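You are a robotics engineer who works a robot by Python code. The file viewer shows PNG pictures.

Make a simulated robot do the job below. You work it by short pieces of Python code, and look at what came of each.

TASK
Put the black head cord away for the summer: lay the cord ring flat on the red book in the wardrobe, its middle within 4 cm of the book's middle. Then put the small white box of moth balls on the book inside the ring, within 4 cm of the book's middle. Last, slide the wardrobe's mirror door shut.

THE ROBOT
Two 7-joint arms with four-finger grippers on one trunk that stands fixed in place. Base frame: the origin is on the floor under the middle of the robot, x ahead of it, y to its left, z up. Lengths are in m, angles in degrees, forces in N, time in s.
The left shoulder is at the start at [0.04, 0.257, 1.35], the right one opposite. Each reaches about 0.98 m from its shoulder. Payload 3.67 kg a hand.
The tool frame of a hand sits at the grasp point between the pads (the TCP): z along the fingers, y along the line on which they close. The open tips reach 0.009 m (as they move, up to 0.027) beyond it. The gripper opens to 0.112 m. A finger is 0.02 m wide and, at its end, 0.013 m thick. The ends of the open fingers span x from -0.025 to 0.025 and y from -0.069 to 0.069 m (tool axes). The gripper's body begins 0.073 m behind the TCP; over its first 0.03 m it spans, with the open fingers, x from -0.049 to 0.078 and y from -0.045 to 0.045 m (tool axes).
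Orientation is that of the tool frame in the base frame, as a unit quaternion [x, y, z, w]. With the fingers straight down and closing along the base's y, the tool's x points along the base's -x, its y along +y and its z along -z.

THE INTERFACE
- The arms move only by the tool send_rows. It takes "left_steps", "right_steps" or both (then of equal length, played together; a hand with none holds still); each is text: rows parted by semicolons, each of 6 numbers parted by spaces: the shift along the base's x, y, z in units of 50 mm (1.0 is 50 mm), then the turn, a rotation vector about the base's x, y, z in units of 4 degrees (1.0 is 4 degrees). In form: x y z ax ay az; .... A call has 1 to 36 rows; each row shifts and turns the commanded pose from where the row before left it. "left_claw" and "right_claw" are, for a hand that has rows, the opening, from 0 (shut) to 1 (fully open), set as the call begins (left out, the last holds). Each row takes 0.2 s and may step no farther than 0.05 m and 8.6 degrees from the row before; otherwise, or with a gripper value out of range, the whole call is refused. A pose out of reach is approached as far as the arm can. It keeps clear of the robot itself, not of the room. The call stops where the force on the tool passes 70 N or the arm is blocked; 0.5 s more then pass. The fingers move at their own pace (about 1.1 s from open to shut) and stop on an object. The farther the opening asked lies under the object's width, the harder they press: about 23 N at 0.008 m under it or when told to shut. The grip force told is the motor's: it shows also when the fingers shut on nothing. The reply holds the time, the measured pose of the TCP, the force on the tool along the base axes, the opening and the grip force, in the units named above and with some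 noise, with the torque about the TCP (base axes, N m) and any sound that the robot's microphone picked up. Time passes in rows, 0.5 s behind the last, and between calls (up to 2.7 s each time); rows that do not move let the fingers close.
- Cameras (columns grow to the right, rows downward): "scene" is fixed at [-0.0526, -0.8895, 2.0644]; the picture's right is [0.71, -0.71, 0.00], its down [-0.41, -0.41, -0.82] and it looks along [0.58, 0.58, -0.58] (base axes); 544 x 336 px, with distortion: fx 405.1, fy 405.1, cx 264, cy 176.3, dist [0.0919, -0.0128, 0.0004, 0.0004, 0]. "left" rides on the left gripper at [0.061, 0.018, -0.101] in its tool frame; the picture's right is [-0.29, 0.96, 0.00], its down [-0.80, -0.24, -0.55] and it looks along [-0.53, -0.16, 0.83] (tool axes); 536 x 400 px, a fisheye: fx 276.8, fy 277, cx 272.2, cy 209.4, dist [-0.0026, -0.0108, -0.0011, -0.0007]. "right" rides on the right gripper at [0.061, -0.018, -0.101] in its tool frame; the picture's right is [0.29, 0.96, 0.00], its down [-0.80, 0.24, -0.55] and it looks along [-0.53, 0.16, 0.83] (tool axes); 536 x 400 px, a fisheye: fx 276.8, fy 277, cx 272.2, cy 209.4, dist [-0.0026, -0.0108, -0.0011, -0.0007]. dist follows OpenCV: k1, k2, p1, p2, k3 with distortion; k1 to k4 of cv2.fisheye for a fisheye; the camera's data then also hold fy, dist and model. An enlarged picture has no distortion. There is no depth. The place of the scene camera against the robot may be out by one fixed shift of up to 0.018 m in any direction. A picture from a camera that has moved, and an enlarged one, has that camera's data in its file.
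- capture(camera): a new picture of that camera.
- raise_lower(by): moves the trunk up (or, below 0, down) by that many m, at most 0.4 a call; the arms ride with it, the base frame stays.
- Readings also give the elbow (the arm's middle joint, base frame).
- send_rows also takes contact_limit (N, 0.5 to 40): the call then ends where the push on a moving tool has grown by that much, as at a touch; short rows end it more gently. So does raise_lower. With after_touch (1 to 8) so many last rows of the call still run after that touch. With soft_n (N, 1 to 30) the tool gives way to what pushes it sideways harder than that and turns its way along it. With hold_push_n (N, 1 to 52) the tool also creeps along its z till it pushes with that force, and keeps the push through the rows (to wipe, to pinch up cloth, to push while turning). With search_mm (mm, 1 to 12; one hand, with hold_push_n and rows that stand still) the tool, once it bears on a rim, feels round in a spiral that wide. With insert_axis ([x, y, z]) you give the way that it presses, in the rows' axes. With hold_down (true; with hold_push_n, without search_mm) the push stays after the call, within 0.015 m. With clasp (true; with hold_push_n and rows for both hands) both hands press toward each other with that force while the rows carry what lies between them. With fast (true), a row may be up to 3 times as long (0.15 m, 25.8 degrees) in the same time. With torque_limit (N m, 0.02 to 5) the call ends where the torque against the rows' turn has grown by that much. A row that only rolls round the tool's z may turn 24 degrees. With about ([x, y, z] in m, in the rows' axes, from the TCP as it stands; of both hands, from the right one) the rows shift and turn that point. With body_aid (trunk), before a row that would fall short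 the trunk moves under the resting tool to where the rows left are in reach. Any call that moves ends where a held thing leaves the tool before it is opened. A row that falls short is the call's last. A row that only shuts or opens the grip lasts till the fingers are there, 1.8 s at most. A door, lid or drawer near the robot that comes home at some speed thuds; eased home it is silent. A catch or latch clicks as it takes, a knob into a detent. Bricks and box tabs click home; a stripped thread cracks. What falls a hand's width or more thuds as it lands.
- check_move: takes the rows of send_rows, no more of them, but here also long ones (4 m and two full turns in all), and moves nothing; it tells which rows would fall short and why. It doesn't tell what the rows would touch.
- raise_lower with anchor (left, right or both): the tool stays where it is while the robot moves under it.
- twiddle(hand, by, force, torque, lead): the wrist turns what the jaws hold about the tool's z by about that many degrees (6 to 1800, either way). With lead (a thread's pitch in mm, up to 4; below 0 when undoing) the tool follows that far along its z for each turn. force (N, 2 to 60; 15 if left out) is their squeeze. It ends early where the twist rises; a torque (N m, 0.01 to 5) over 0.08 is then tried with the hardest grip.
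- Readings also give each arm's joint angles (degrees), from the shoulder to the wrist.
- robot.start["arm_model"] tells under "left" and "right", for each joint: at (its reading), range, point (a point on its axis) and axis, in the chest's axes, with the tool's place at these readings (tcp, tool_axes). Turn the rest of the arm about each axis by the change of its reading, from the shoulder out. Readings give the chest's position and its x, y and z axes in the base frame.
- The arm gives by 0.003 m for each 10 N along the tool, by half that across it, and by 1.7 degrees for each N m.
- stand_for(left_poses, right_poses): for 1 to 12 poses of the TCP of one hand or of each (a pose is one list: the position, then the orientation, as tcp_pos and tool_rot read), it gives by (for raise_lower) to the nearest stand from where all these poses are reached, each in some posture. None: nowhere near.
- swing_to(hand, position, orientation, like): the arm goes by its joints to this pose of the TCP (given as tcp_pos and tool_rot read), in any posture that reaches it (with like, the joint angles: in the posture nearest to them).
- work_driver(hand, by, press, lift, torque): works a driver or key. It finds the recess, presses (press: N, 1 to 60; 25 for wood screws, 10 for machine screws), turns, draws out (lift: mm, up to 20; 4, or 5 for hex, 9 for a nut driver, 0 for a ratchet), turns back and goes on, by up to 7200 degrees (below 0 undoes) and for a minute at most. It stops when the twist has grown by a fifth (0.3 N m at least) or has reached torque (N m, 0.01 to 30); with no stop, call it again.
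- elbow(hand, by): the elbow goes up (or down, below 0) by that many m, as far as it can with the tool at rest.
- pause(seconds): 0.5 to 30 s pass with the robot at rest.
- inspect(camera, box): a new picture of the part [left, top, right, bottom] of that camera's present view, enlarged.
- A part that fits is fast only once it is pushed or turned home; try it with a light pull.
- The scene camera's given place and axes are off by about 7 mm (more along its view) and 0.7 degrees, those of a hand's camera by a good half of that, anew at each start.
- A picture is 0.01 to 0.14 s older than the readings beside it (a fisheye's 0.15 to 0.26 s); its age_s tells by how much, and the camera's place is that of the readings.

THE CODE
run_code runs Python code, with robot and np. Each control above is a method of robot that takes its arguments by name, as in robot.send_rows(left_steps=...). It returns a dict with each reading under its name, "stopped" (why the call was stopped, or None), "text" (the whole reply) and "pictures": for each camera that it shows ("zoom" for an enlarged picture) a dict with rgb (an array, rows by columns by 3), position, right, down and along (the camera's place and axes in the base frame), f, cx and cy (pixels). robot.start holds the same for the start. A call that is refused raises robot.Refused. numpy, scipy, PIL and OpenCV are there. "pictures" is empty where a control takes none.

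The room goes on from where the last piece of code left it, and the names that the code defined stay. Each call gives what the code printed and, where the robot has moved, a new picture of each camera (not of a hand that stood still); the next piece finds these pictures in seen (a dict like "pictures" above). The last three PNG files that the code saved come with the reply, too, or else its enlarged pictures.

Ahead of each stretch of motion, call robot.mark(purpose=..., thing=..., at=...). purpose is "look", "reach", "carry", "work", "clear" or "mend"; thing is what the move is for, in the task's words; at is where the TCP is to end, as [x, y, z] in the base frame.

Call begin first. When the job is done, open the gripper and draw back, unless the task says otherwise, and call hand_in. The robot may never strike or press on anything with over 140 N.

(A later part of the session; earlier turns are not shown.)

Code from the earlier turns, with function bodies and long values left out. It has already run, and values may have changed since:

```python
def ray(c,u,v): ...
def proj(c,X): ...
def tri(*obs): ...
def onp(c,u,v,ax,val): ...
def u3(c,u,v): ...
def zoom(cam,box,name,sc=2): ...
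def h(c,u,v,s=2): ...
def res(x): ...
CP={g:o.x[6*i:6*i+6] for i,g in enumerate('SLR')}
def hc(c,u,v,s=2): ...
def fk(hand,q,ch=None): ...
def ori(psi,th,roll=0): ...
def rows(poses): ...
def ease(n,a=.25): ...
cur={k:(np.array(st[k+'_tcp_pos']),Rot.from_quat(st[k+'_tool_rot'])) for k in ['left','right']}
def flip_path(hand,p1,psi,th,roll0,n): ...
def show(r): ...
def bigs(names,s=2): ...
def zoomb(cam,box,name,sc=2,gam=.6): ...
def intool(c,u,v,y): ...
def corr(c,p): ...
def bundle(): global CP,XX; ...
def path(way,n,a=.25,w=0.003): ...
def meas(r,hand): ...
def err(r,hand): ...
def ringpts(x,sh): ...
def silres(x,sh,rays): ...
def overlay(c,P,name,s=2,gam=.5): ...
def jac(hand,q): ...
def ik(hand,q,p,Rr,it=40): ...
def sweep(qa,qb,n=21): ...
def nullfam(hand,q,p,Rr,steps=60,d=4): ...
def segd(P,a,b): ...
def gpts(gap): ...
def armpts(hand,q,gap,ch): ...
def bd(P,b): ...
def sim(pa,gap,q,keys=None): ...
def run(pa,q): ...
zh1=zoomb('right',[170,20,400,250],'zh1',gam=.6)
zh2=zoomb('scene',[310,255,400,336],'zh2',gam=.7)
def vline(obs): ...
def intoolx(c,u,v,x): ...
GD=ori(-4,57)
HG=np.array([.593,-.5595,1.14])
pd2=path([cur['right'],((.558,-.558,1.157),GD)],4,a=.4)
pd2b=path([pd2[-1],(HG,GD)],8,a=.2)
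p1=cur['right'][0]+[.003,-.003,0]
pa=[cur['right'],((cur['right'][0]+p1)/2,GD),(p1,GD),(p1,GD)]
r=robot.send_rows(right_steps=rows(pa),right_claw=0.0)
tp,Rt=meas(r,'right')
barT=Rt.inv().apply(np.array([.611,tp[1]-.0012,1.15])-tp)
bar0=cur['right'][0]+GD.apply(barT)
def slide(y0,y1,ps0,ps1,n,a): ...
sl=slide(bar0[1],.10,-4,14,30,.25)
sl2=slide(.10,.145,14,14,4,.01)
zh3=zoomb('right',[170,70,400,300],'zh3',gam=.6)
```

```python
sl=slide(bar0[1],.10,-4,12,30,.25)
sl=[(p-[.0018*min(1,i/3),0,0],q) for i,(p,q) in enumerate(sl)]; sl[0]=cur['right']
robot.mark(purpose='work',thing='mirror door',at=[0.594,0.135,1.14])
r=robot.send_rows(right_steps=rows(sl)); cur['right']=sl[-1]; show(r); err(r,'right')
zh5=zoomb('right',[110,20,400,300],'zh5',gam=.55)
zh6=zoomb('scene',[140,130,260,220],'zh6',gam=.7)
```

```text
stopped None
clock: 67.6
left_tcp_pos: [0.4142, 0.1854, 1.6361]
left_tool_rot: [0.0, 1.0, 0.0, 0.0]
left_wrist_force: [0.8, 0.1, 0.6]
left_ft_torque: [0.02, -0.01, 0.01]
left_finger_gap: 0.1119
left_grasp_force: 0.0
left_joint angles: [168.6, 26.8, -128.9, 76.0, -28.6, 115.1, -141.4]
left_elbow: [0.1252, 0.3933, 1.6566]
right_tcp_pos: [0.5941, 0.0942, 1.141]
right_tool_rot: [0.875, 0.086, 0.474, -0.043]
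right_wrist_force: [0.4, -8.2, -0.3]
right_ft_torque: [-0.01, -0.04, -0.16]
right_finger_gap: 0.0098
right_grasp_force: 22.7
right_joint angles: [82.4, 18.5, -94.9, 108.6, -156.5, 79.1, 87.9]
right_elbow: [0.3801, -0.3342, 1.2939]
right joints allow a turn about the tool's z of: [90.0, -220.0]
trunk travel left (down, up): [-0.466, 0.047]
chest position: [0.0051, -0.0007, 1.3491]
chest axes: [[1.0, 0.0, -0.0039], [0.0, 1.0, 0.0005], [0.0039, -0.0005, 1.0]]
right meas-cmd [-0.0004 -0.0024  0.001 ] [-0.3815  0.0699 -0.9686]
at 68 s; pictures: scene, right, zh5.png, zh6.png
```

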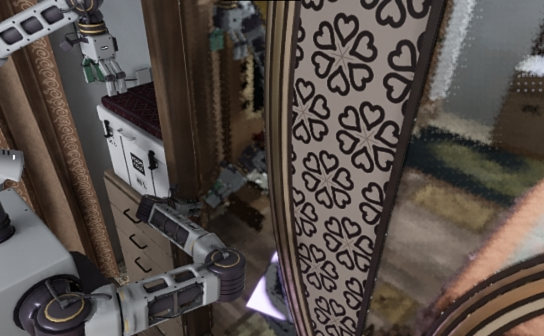

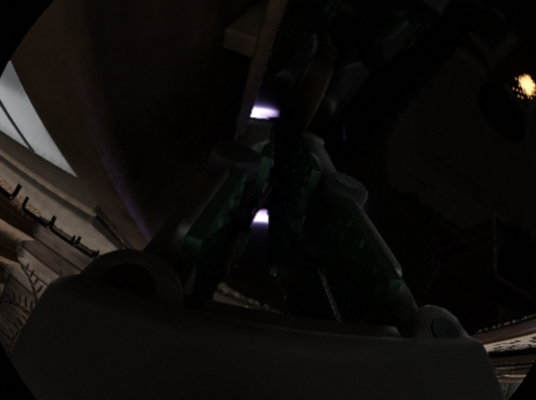

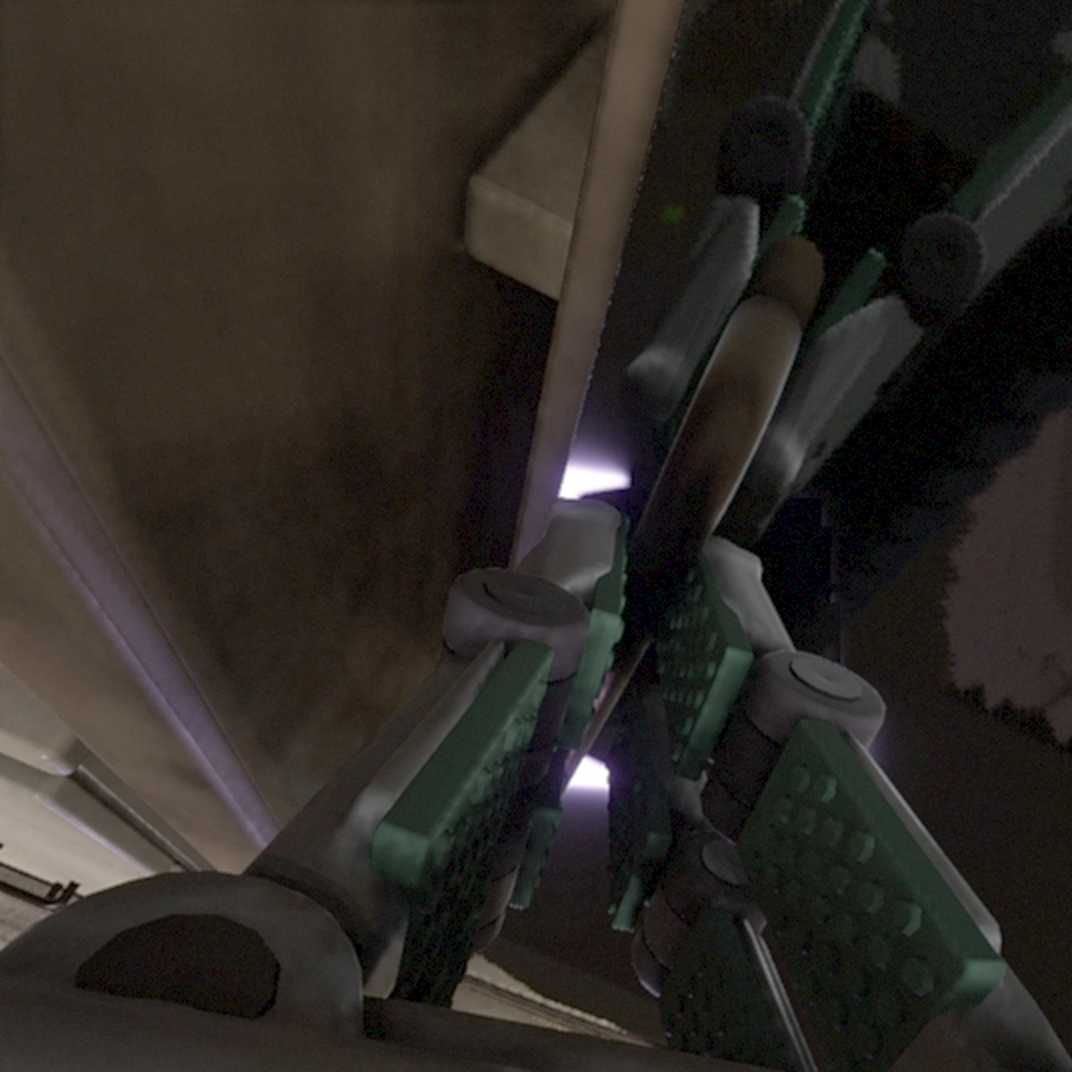

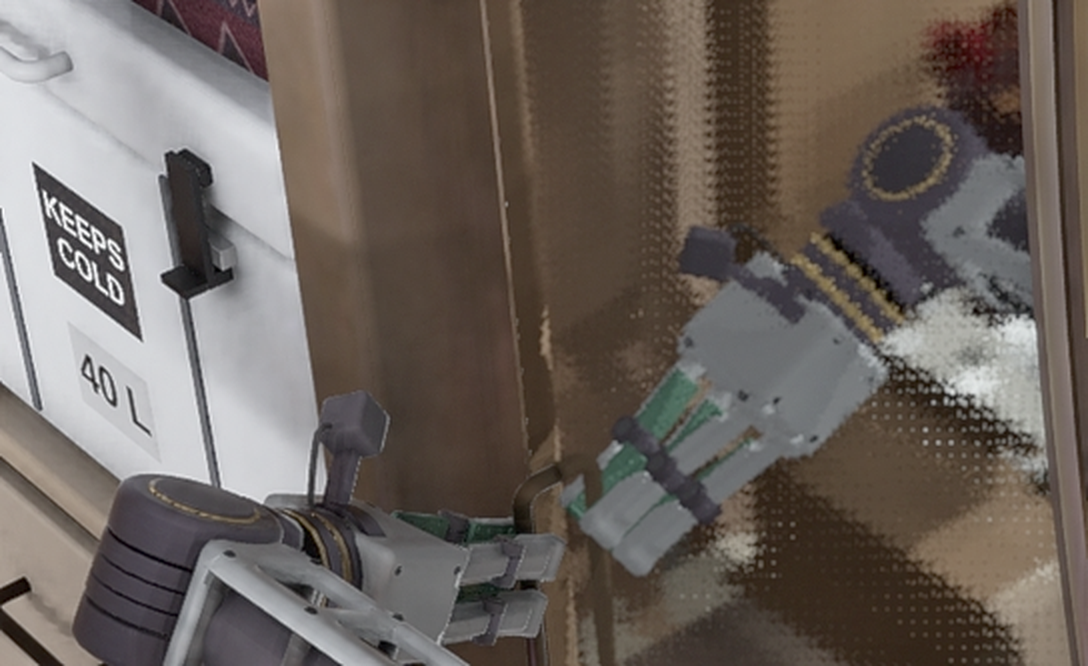

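```python
print('shelf corner / door edge',onp(*hc(zh5,472,180),2,1.1436),onp(*hc(zh5,590,150),0,.634),onp(*hc(zh5,520,520),0,.634))
b0=cur['right'][0]+cur['right'][1].apply(barT)
dy=np.cumsum([.005]*6+[.004,.003,.003,.002,.002,.002,.002,.002,.002,.002,.002])
pa=[cur['right']]
for d in dy:
    Rr=ori(12+3*min(1,d/.03),57); pa.append((b0+[0,d,0]-Rr.apply(barT),Rr))
r=robot.send_rows(right_steps=rows(pa),contact_limit=8); cur['right']=pa[-1]; show(r); err(r,'right')
zh7=zoomb('right',[140,0,380,240],'zh7',gam=.45)
zh8=zoomb('scene',[150,150,230,215],'zh8',gam=.7)
```

```text
shelf corner / door edge [0.6943 0.1674 1.1436] [0.634  0.1284 1.1928] [0.634  0.1281 1.1255]
stopped stopped in row 11 (right hand): the force on the tool changed by as much as was asked; the commanded pose now lies on the row's line, as far along as the tool got
clock: 70.2
left_tcp_pos: [0.4142, 0.1874, 1.6368]
left_tool_rot: [-0.001, 1.0, -0.001, 0.0]
left_wrist_force: [0.2, -0.2, -0.1]
left_ft_torque: [0.0, 0.0, 0.02]
left_finger_gap: 0.1119
left_grasp_force: 0.1
left_joint angles: [168.6, 27.0, -128.9, 76.4, -28.6, 114.8, -141.3]
left_elbow: [0.1239, 0.3968, 1.659]
right_tcp_pos: [0.5945, 0.1292, 1.1409]
right_tool_rot: [0.873, 0.108, 0.473, -0.055]
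right_wrist_force: [-0.6, -6.7, 0.6]
right_ft_torque: [-0.03, -0.05, -0.11]
right_finger_gap: 0.0098
right_grasp_force: 23.0
right_joint angles: [82.3, 14.5, -94.9, 104.8, -156.2, 76.9, 86.6]
right_elbow: [0.3898, -0.3133, 1.2948]
right joints allow a turn about the tool's z of: [90.0, -210.0]
trunk travel left (down, up): [-0.467, 0.047]
chest position: [0.0052, 0.0005, 1.3512]
chest axes: [[1.0, 0.0004, -0.0036], [-0.0004, 1.0, -0.0002], [0.0036, 0.0002, 1.0]]
heard: thud
stopped in row 11 (right hand): the force on the tool changed by as much as was asked; the commanded pose now lies on the row's line, as far along as the tool got
right meas-cmd [-0.0002 -0.0226  0.0009] [-0.3764  0.052  -1.0861]
at 70 s; pictures: scene, right, zh7.png, zh8.png
```

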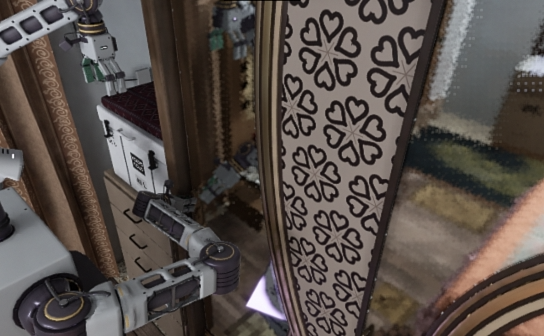

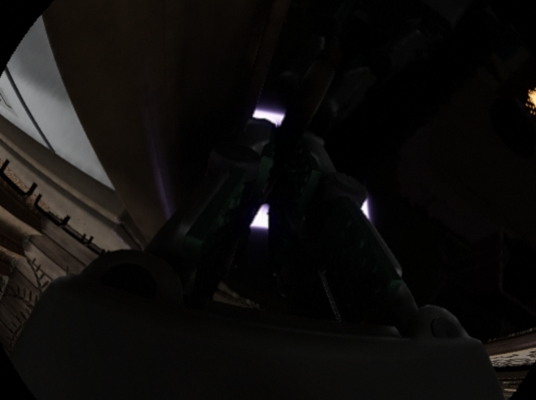

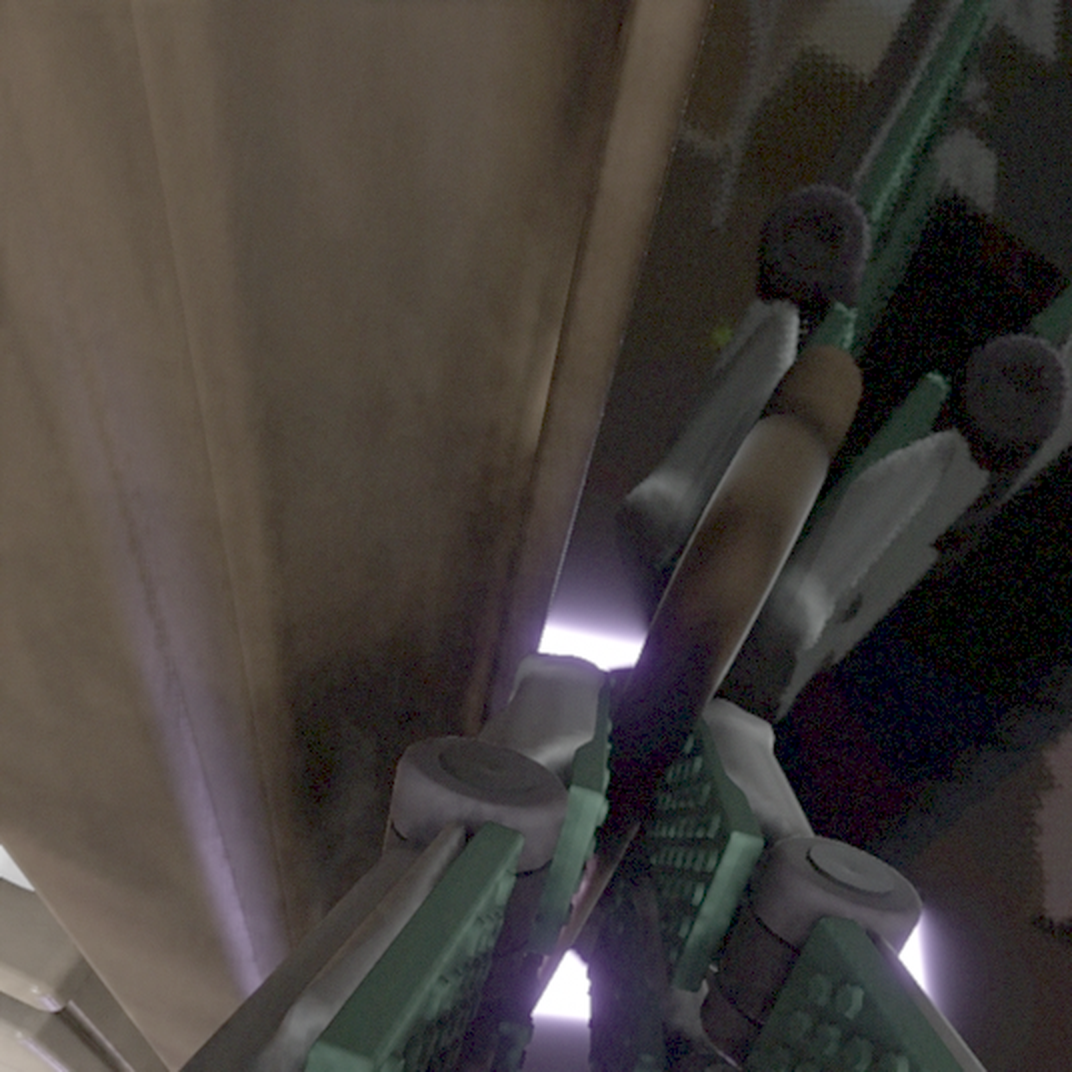

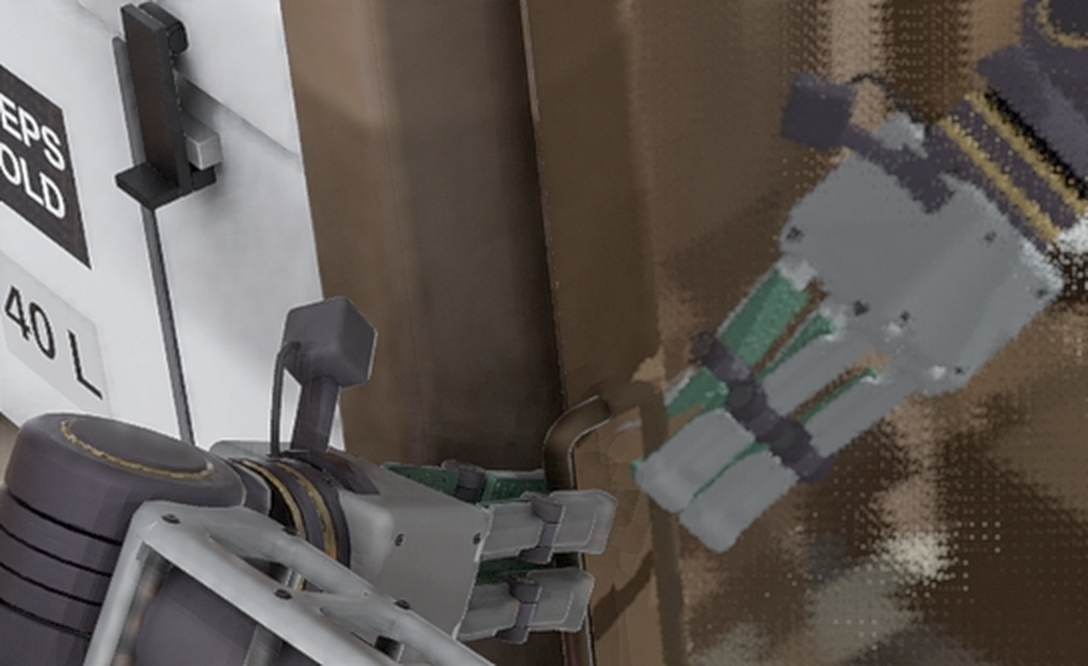

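```python
print('door edge',[onp(*hc(zh7,*p),0,.634) for p in [(630,5),(572,290),(535,470),(470,720)]])
print('wall front inner edge',[onp(*hc(zh7,*p),0,.578) for p in [(135,20),(215,440),(280,900)]])
tp,Rt=meas(r,'right'); q=np.array(r['right_joint angles'])
G_=gpts(.01); Pw=Rt.apply(G_)+tp; print('finger max y',Pw[:16][Pw[:16,0]>.572][:,1].max())
zh9=zoomb('right',[235,0,305,90],'zh9',gam=.45)
zh10=zoomb('scene',[140,230,230,336],'zh10',gam=.6)
```

```text
door edge [array([0.634 , 0.1643, 1.211 ]), array([0.634 , 0.1642, 1.1889]), array([0.634 , 0.1642, 1.1673]), array([0.634 , 0.1666, 1.1141])]
wall front inner edge [array([0.578 , 0.1674, 1.2238]), array([0.578 , 0.1668, 1.2052]), array([0.578 , 0.1684, 1.1399])]
finger max y 0.1570910316057117
at 70 s; pictures: zh9.png, zh10.png
```

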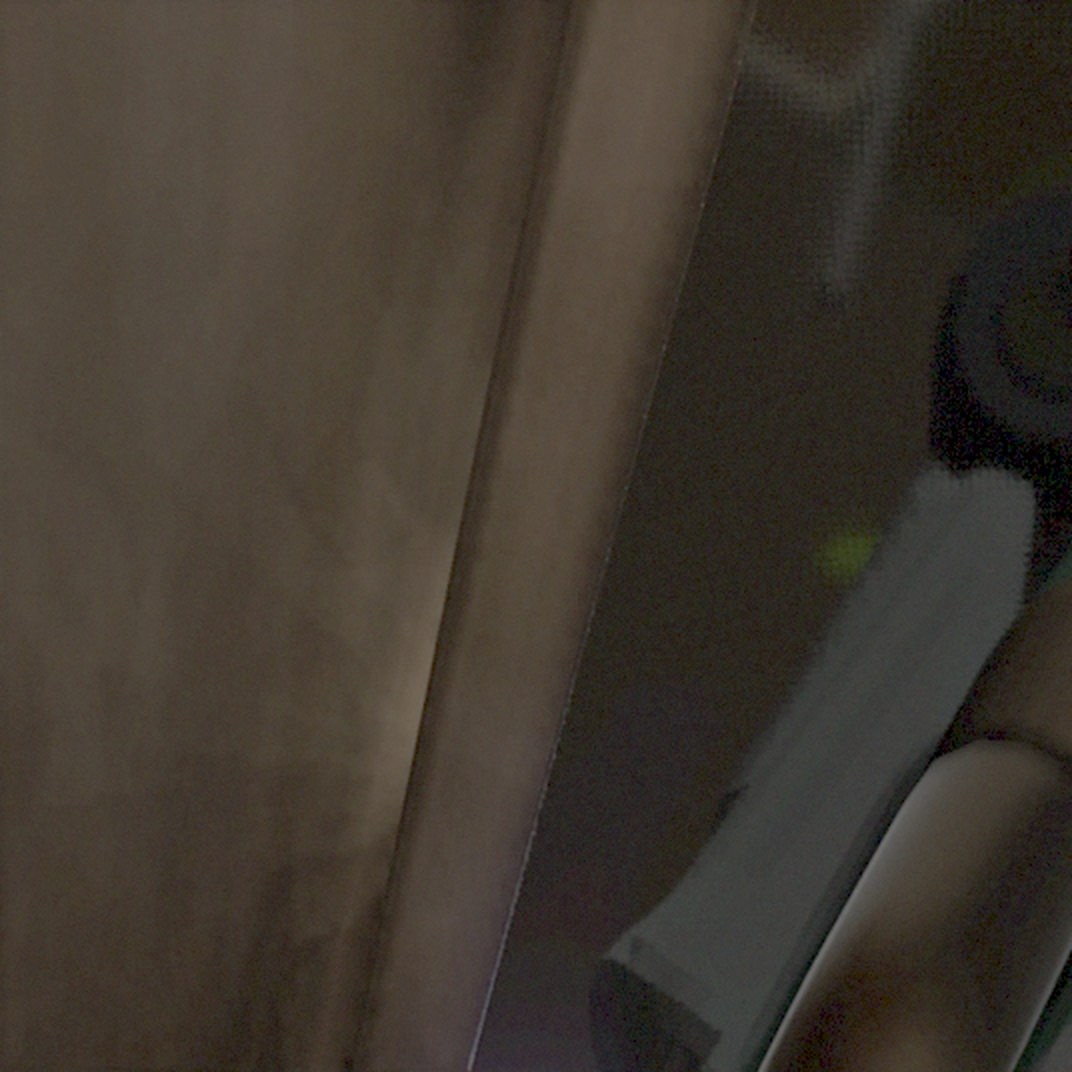

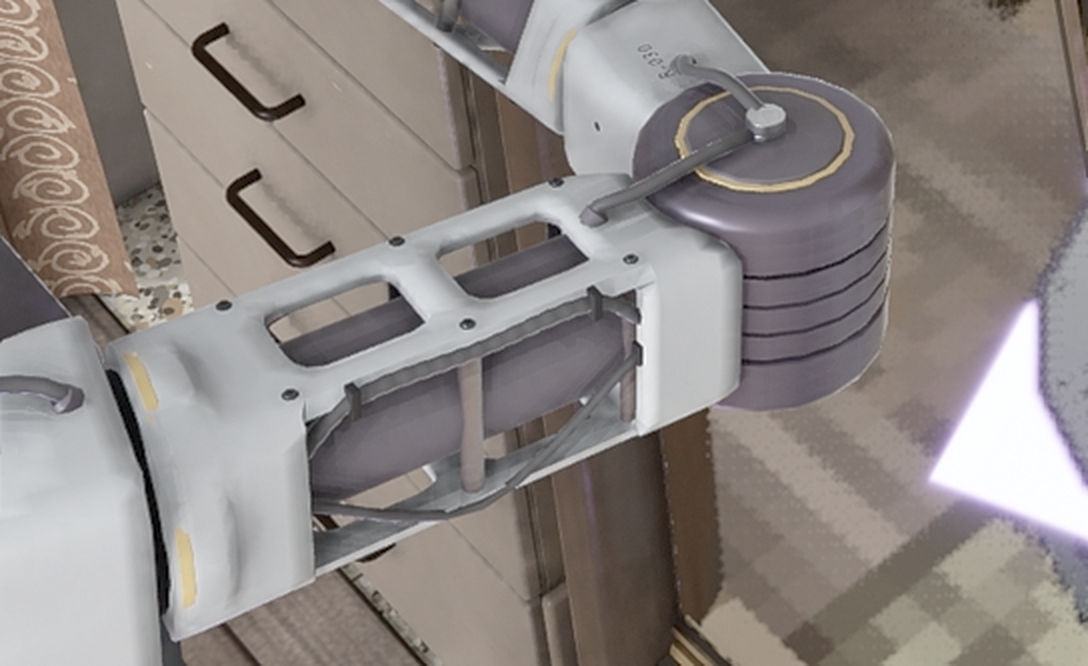

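```python
GE=ori(15,57); p0=tp+[0,.001,-.001]; cur['right']=(p0,GE); hd=np.array([np.cos(np.radians(14.5)),np.sin(np.radians(14.5)),0])
pa=[cur['right']]*2+path([cur['right'],(p0-.045*hd+[0,0,.01],GE)],5,a=.45)
pb=path([pa[-1],(p0-.125*hd+[0,0,.03],GE)],6,a=.4)
ck=robot.check_move(right_steps=rows(pa+pb[1:]))['text'];print(ck)
assert 'every row' in ck
robot.mark(purpose='clear',thing='mirror door',at=[float(v) for v in pb[-1][0]])
r=robot.send_rows(right_steps=rows(pa),right_claw=0.19); print(r['stopped'],r['right_tcp_pos'],r['right_wrist_force'],r['right_finger_gap'])
assert r['stopped'] is None
r=robot.send_rows(right_steps=rows(pb),right_claw=0.8); cur['right']=pb[-1]; show(r)
zh11=zoomb('right',[180,0,380,200],'zh11',gam=.45)
zh12=zoomb('scene',[150,150,230,215],'zh12',gam=.7)
```

```text
every row is in reach
None [0.551, 0.1179, 1.1507] [0.4, 0.2, -0.7] 0.0207
stopped None
clock: 75.4
left_tcp_pos: [0.414, 0.1884, 1.6359]
left_tool_rot: [0.0, 1.0, -0.001, 0.0]
left_wrist_force: [0.6, 0.6, -0.9]
left_ft_torque: [-0.01, 0.01, 0.0]
left_finger_gap: 0.1119
left_grasp_force: 0.1
left_joint angles: [168.6, 27.4, -129.0, 77.1, -28.7, 114.4, -141.2]
left_elbow: [0.1261, 0.3942, 1.6622]
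right_tcp_pos: [0.4733, 0.098, 1.1693]
right_tool_rot: [0.872, 0.114, 0.473, -0.061]
right_wrist_force: [0.3, -0.8, 0.2]
right_ft_torque: [-0.02, 0.02, 0.0]
right_finger_gap: 0.0899
right_grasp_force: 0.0
right_joint angles: [82.1, 19.0, -94.2, 126.2, -157.1, 91.7, 92.2]
right_elbow: [0.3812, -0.3405, 1.2986]
right joints allow a turn about the tool's z of: [90.0, -240.0]
trunk travel left (down, up): [-0.467, 0.047]
chest position: [0.005, 0.0028, 1.3535]
chest axes: [[1.0, 0.0, -0.0038], [0.0, 1.0, -0.0008], [0.0038, 0.0008, 1.0]]
at 75 s; pictures: scene, right, zh11.png, zh12.png
```

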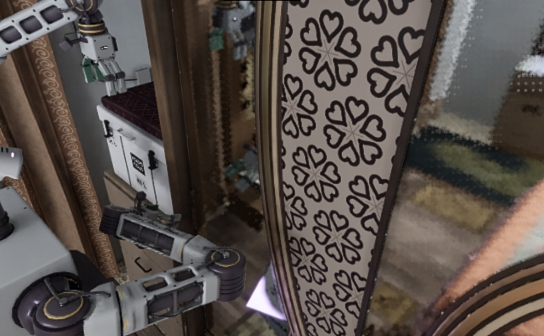

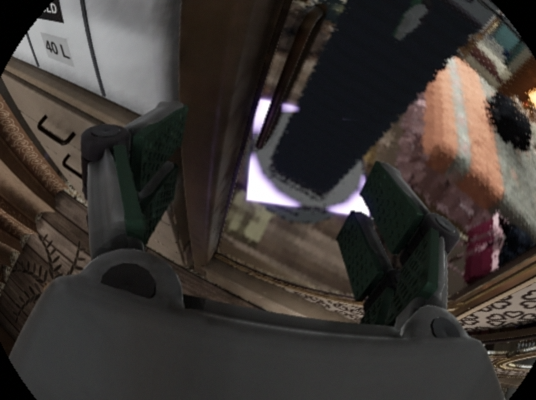

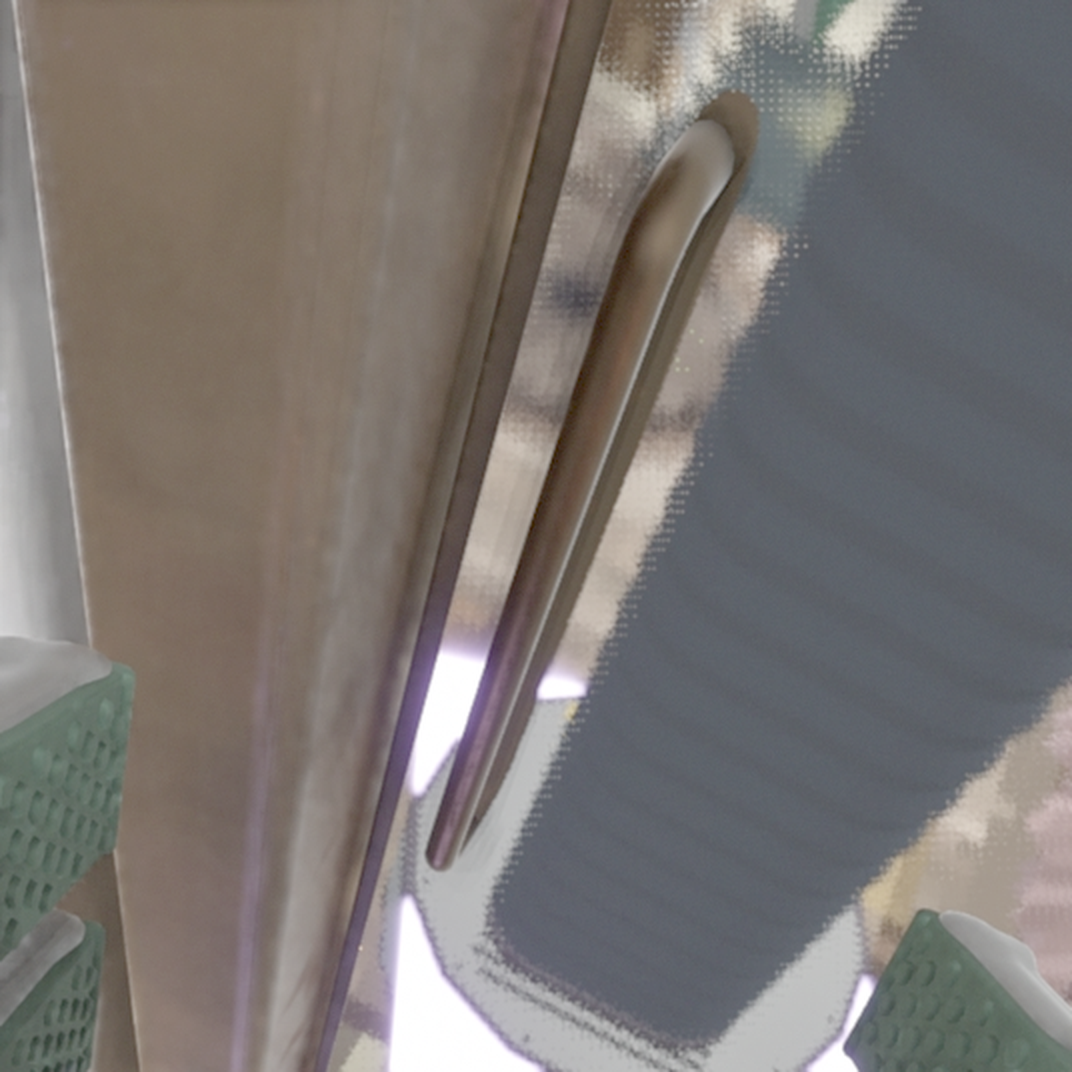

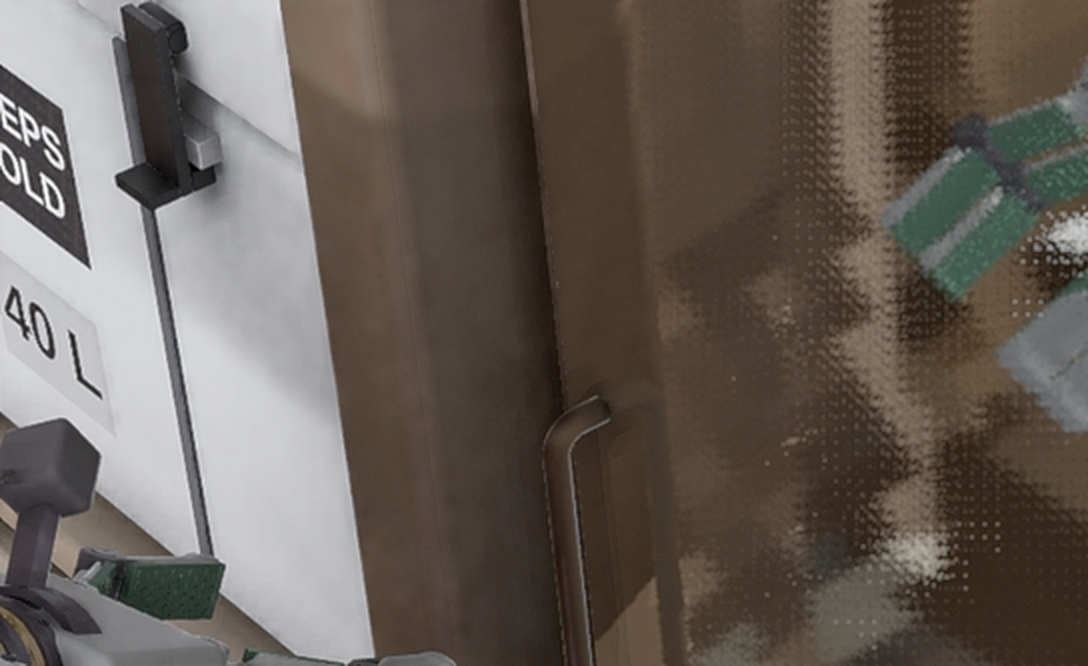

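Request:
hand_in()

```text
Handed in.
```

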